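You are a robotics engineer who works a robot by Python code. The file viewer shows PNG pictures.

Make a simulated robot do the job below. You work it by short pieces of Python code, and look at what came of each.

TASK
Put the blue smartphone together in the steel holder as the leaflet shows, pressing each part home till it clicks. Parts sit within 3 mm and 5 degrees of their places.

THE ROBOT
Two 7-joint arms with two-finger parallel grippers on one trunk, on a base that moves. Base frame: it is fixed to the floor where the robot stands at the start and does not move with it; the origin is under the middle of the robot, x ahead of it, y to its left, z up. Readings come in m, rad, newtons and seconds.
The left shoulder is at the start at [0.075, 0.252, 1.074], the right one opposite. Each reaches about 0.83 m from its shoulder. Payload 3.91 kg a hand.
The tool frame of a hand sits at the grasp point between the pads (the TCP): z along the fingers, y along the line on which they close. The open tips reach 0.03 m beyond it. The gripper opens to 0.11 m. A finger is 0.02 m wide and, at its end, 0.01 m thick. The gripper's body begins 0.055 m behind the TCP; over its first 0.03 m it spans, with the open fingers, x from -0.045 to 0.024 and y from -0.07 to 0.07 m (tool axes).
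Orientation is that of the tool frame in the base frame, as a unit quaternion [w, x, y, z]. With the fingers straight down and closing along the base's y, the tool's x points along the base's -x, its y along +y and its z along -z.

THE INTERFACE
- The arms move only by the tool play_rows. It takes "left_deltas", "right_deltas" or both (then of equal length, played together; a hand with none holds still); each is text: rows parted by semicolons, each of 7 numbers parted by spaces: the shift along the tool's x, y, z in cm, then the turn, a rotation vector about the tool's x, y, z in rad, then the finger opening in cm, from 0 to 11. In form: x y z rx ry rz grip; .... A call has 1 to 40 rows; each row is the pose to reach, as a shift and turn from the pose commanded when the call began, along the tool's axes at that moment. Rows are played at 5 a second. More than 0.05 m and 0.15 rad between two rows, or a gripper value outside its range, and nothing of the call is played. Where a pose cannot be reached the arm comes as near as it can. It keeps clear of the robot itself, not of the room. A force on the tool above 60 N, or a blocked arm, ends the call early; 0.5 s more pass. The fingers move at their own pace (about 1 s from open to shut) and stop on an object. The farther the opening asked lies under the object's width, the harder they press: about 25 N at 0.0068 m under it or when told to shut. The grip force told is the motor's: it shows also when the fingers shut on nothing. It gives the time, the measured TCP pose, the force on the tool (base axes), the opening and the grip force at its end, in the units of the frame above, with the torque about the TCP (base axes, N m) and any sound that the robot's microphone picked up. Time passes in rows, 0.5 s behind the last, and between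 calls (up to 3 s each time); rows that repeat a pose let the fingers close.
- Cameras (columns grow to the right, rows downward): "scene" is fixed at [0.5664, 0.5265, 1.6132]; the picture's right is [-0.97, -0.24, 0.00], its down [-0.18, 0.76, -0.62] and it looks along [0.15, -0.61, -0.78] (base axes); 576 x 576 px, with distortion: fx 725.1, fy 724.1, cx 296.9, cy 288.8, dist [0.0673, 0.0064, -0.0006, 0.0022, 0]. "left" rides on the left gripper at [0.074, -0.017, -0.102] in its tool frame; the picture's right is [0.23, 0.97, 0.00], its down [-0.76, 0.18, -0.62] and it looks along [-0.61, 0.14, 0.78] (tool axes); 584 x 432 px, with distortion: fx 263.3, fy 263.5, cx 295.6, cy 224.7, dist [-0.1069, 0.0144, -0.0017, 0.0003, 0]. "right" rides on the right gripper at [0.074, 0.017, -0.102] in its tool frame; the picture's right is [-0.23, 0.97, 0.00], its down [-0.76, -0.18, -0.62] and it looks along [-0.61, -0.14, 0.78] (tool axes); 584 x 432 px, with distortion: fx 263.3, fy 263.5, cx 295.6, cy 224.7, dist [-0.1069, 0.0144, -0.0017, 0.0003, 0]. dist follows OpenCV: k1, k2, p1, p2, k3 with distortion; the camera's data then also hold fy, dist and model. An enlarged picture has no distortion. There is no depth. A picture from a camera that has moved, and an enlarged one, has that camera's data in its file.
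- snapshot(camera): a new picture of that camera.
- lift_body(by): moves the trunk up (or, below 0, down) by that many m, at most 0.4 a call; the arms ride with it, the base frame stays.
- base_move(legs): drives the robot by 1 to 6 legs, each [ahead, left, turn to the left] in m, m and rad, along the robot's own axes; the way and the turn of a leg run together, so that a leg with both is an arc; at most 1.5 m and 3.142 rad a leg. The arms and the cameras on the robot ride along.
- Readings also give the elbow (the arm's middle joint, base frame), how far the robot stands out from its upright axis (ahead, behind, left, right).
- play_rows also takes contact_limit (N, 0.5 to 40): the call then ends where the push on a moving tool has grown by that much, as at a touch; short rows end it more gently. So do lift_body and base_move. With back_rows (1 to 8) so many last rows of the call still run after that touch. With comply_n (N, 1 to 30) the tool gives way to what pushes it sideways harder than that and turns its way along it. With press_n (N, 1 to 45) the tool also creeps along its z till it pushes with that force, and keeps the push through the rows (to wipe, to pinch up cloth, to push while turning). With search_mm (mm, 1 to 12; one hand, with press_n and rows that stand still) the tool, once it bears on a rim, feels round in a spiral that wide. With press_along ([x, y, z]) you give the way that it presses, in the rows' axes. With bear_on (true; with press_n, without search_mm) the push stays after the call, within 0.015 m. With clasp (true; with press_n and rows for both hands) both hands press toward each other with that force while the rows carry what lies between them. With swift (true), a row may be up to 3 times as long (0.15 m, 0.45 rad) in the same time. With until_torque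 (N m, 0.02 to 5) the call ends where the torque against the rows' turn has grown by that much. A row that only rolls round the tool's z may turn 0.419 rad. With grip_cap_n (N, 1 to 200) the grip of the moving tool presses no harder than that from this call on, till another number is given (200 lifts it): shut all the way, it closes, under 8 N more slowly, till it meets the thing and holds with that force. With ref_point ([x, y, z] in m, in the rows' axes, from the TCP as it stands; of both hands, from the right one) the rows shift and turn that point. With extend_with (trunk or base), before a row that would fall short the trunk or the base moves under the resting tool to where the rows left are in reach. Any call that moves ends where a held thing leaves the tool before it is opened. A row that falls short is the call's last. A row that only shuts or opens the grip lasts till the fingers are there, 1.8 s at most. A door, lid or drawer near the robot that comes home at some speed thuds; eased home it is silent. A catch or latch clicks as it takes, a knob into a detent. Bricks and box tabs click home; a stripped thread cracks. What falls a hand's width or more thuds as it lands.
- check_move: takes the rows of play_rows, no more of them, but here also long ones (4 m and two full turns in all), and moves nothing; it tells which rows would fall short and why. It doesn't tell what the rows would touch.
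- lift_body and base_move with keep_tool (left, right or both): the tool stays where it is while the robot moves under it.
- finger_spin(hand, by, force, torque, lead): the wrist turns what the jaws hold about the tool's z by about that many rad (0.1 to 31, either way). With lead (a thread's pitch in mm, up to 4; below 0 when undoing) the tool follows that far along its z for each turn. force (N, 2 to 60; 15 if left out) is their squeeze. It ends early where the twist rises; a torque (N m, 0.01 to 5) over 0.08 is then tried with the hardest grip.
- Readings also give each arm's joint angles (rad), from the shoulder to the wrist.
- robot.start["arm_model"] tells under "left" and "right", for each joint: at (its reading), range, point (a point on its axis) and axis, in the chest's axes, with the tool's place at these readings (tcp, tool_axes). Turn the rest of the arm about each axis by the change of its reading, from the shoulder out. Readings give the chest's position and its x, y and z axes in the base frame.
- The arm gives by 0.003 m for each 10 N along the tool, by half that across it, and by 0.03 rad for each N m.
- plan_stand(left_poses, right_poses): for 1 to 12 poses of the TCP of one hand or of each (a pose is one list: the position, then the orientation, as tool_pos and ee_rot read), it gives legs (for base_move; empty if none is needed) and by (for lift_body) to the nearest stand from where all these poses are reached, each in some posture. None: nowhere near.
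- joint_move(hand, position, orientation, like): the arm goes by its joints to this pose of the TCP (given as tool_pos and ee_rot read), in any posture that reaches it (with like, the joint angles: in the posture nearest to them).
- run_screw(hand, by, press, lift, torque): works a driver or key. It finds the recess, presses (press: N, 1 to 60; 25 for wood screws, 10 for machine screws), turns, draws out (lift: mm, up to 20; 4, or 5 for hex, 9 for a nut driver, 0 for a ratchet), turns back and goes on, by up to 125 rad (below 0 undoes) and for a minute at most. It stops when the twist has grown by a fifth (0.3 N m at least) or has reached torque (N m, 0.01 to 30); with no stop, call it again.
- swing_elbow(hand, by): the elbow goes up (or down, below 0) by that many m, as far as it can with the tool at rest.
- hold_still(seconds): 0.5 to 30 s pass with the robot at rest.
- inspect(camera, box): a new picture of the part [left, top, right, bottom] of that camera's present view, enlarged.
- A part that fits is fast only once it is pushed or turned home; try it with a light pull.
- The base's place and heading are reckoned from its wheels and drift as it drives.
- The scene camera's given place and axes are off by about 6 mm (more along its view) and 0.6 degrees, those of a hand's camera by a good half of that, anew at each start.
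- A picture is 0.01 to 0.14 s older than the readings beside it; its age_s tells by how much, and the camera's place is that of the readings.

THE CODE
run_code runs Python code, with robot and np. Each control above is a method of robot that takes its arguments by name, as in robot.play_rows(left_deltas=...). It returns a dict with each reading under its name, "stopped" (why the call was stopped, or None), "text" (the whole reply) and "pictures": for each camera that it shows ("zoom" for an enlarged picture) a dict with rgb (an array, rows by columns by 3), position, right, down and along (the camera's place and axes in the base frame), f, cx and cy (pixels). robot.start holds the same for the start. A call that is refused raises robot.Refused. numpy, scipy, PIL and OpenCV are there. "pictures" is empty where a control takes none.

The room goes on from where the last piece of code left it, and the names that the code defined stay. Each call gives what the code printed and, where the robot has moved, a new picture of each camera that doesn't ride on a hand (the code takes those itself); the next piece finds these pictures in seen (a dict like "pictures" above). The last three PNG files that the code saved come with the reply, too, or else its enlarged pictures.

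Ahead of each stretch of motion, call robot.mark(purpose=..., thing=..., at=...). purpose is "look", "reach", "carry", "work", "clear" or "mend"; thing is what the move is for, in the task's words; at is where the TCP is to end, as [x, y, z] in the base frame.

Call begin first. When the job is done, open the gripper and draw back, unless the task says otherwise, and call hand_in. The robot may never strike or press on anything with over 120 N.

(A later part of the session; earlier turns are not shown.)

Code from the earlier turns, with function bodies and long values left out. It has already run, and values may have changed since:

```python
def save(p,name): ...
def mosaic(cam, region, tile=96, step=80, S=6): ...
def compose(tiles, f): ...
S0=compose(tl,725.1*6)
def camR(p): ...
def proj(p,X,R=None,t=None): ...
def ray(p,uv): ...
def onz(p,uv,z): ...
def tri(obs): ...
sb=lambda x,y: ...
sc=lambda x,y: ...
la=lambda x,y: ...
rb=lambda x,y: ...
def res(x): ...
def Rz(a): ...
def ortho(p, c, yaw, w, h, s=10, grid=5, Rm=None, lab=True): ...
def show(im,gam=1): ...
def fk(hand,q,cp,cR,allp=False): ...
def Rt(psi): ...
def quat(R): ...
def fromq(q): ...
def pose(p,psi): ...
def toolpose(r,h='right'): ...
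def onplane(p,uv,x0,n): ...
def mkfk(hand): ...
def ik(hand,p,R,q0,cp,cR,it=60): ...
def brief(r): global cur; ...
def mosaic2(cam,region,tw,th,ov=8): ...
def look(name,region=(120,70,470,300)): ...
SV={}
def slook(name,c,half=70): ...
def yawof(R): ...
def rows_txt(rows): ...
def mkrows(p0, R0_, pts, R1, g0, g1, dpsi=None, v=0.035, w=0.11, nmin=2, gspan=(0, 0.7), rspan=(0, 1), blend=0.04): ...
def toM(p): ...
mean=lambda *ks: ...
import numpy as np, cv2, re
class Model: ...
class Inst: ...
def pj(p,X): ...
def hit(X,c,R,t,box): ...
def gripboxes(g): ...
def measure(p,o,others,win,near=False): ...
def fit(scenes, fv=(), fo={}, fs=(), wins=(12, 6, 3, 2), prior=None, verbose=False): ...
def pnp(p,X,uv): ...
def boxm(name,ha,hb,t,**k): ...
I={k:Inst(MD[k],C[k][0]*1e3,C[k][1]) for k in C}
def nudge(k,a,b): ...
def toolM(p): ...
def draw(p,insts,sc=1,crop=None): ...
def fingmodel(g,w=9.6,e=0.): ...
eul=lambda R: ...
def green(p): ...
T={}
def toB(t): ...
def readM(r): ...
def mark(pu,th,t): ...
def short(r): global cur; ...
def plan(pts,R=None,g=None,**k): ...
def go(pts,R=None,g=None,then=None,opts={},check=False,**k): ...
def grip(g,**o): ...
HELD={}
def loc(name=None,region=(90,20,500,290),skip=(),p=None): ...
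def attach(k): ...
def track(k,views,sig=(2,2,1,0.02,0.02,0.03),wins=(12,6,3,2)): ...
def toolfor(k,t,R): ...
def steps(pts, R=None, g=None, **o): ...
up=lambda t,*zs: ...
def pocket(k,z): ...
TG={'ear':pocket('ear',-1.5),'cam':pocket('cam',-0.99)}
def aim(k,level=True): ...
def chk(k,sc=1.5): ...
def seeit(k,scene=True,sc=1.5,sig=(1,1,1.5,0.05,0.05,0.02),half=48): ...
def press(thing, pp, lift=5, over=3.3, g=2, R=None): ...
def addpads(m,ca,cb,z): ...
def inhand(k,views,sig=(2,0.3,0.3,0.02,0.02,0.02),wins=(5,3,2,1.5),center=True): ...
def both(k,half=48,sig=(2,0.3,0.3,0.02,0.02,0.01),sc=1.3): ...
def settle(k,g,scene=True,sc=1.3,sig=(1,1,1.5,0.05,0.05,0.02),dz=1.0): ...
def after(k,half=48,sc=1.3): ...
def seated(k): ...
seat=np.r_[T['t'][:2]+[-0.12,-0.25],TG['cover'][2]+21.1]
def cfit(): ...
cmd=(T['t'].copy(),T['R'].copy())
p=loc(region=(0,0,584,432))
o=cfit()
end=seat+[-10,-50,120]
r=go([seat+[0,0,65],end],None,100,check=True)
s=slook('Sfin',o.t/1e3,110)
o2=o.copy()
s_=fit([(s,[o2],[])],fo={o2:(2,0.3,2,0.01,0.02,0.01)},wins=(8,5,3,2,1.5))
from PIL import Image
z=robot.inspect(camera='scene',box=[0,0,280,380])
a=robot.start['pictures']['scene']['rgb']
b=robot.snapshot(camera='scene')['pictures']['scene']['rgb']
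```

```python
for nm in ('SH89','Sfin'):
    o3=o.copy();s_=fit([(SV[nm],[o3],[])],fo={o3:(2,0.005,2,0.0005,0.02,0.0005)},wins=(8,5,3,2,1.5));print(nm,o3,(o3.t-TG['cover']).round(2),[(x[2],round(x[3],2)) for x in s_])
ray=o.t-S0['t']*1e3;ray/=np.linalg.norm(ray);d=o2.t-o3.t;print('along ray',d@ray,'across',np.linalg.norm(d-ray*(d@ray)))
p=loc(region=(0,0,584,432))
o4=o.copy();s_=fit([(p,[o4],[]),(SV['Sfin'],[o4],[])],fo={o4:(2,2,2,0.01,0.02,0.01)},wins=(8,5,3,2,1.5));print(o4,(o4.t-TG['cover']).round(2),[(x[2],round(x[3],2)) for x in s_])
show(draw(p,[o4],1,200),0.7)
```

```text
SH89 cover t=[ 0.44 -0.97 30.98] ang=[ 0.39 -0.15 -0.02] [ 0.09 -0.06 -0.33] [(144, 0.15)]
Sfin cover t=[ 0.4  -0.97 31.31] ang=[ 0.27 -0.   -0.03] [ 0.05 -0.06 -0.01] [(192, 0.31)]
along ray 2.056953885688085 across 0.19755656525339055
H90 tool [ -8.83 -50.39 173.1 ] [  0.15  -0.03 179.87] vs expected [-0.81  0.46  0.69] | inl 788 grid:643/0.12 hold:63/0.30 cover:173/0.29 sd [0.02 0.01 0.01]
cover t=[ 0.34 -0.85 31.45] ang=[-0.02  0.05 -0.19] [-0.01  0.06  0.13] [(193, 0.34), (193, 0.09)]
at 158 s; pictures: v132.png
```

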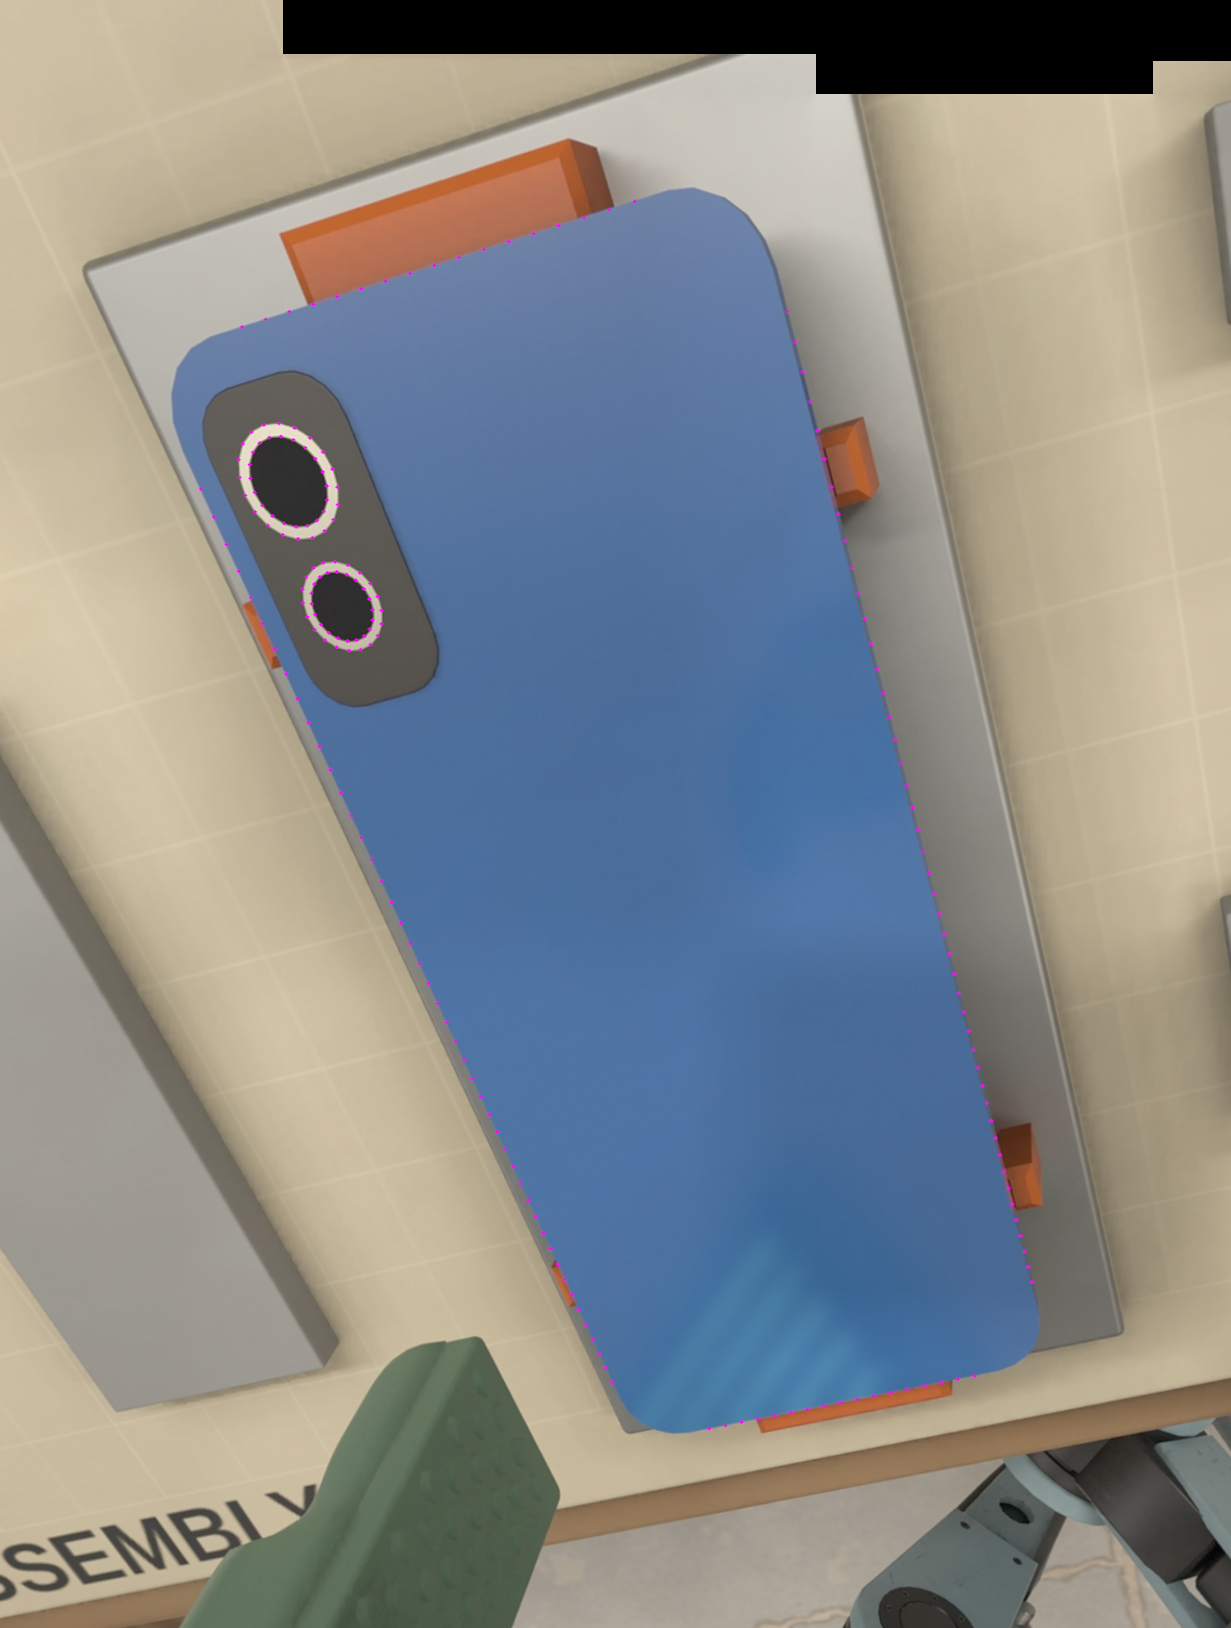

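Request:
hand_in()

```text
Handed in.
```

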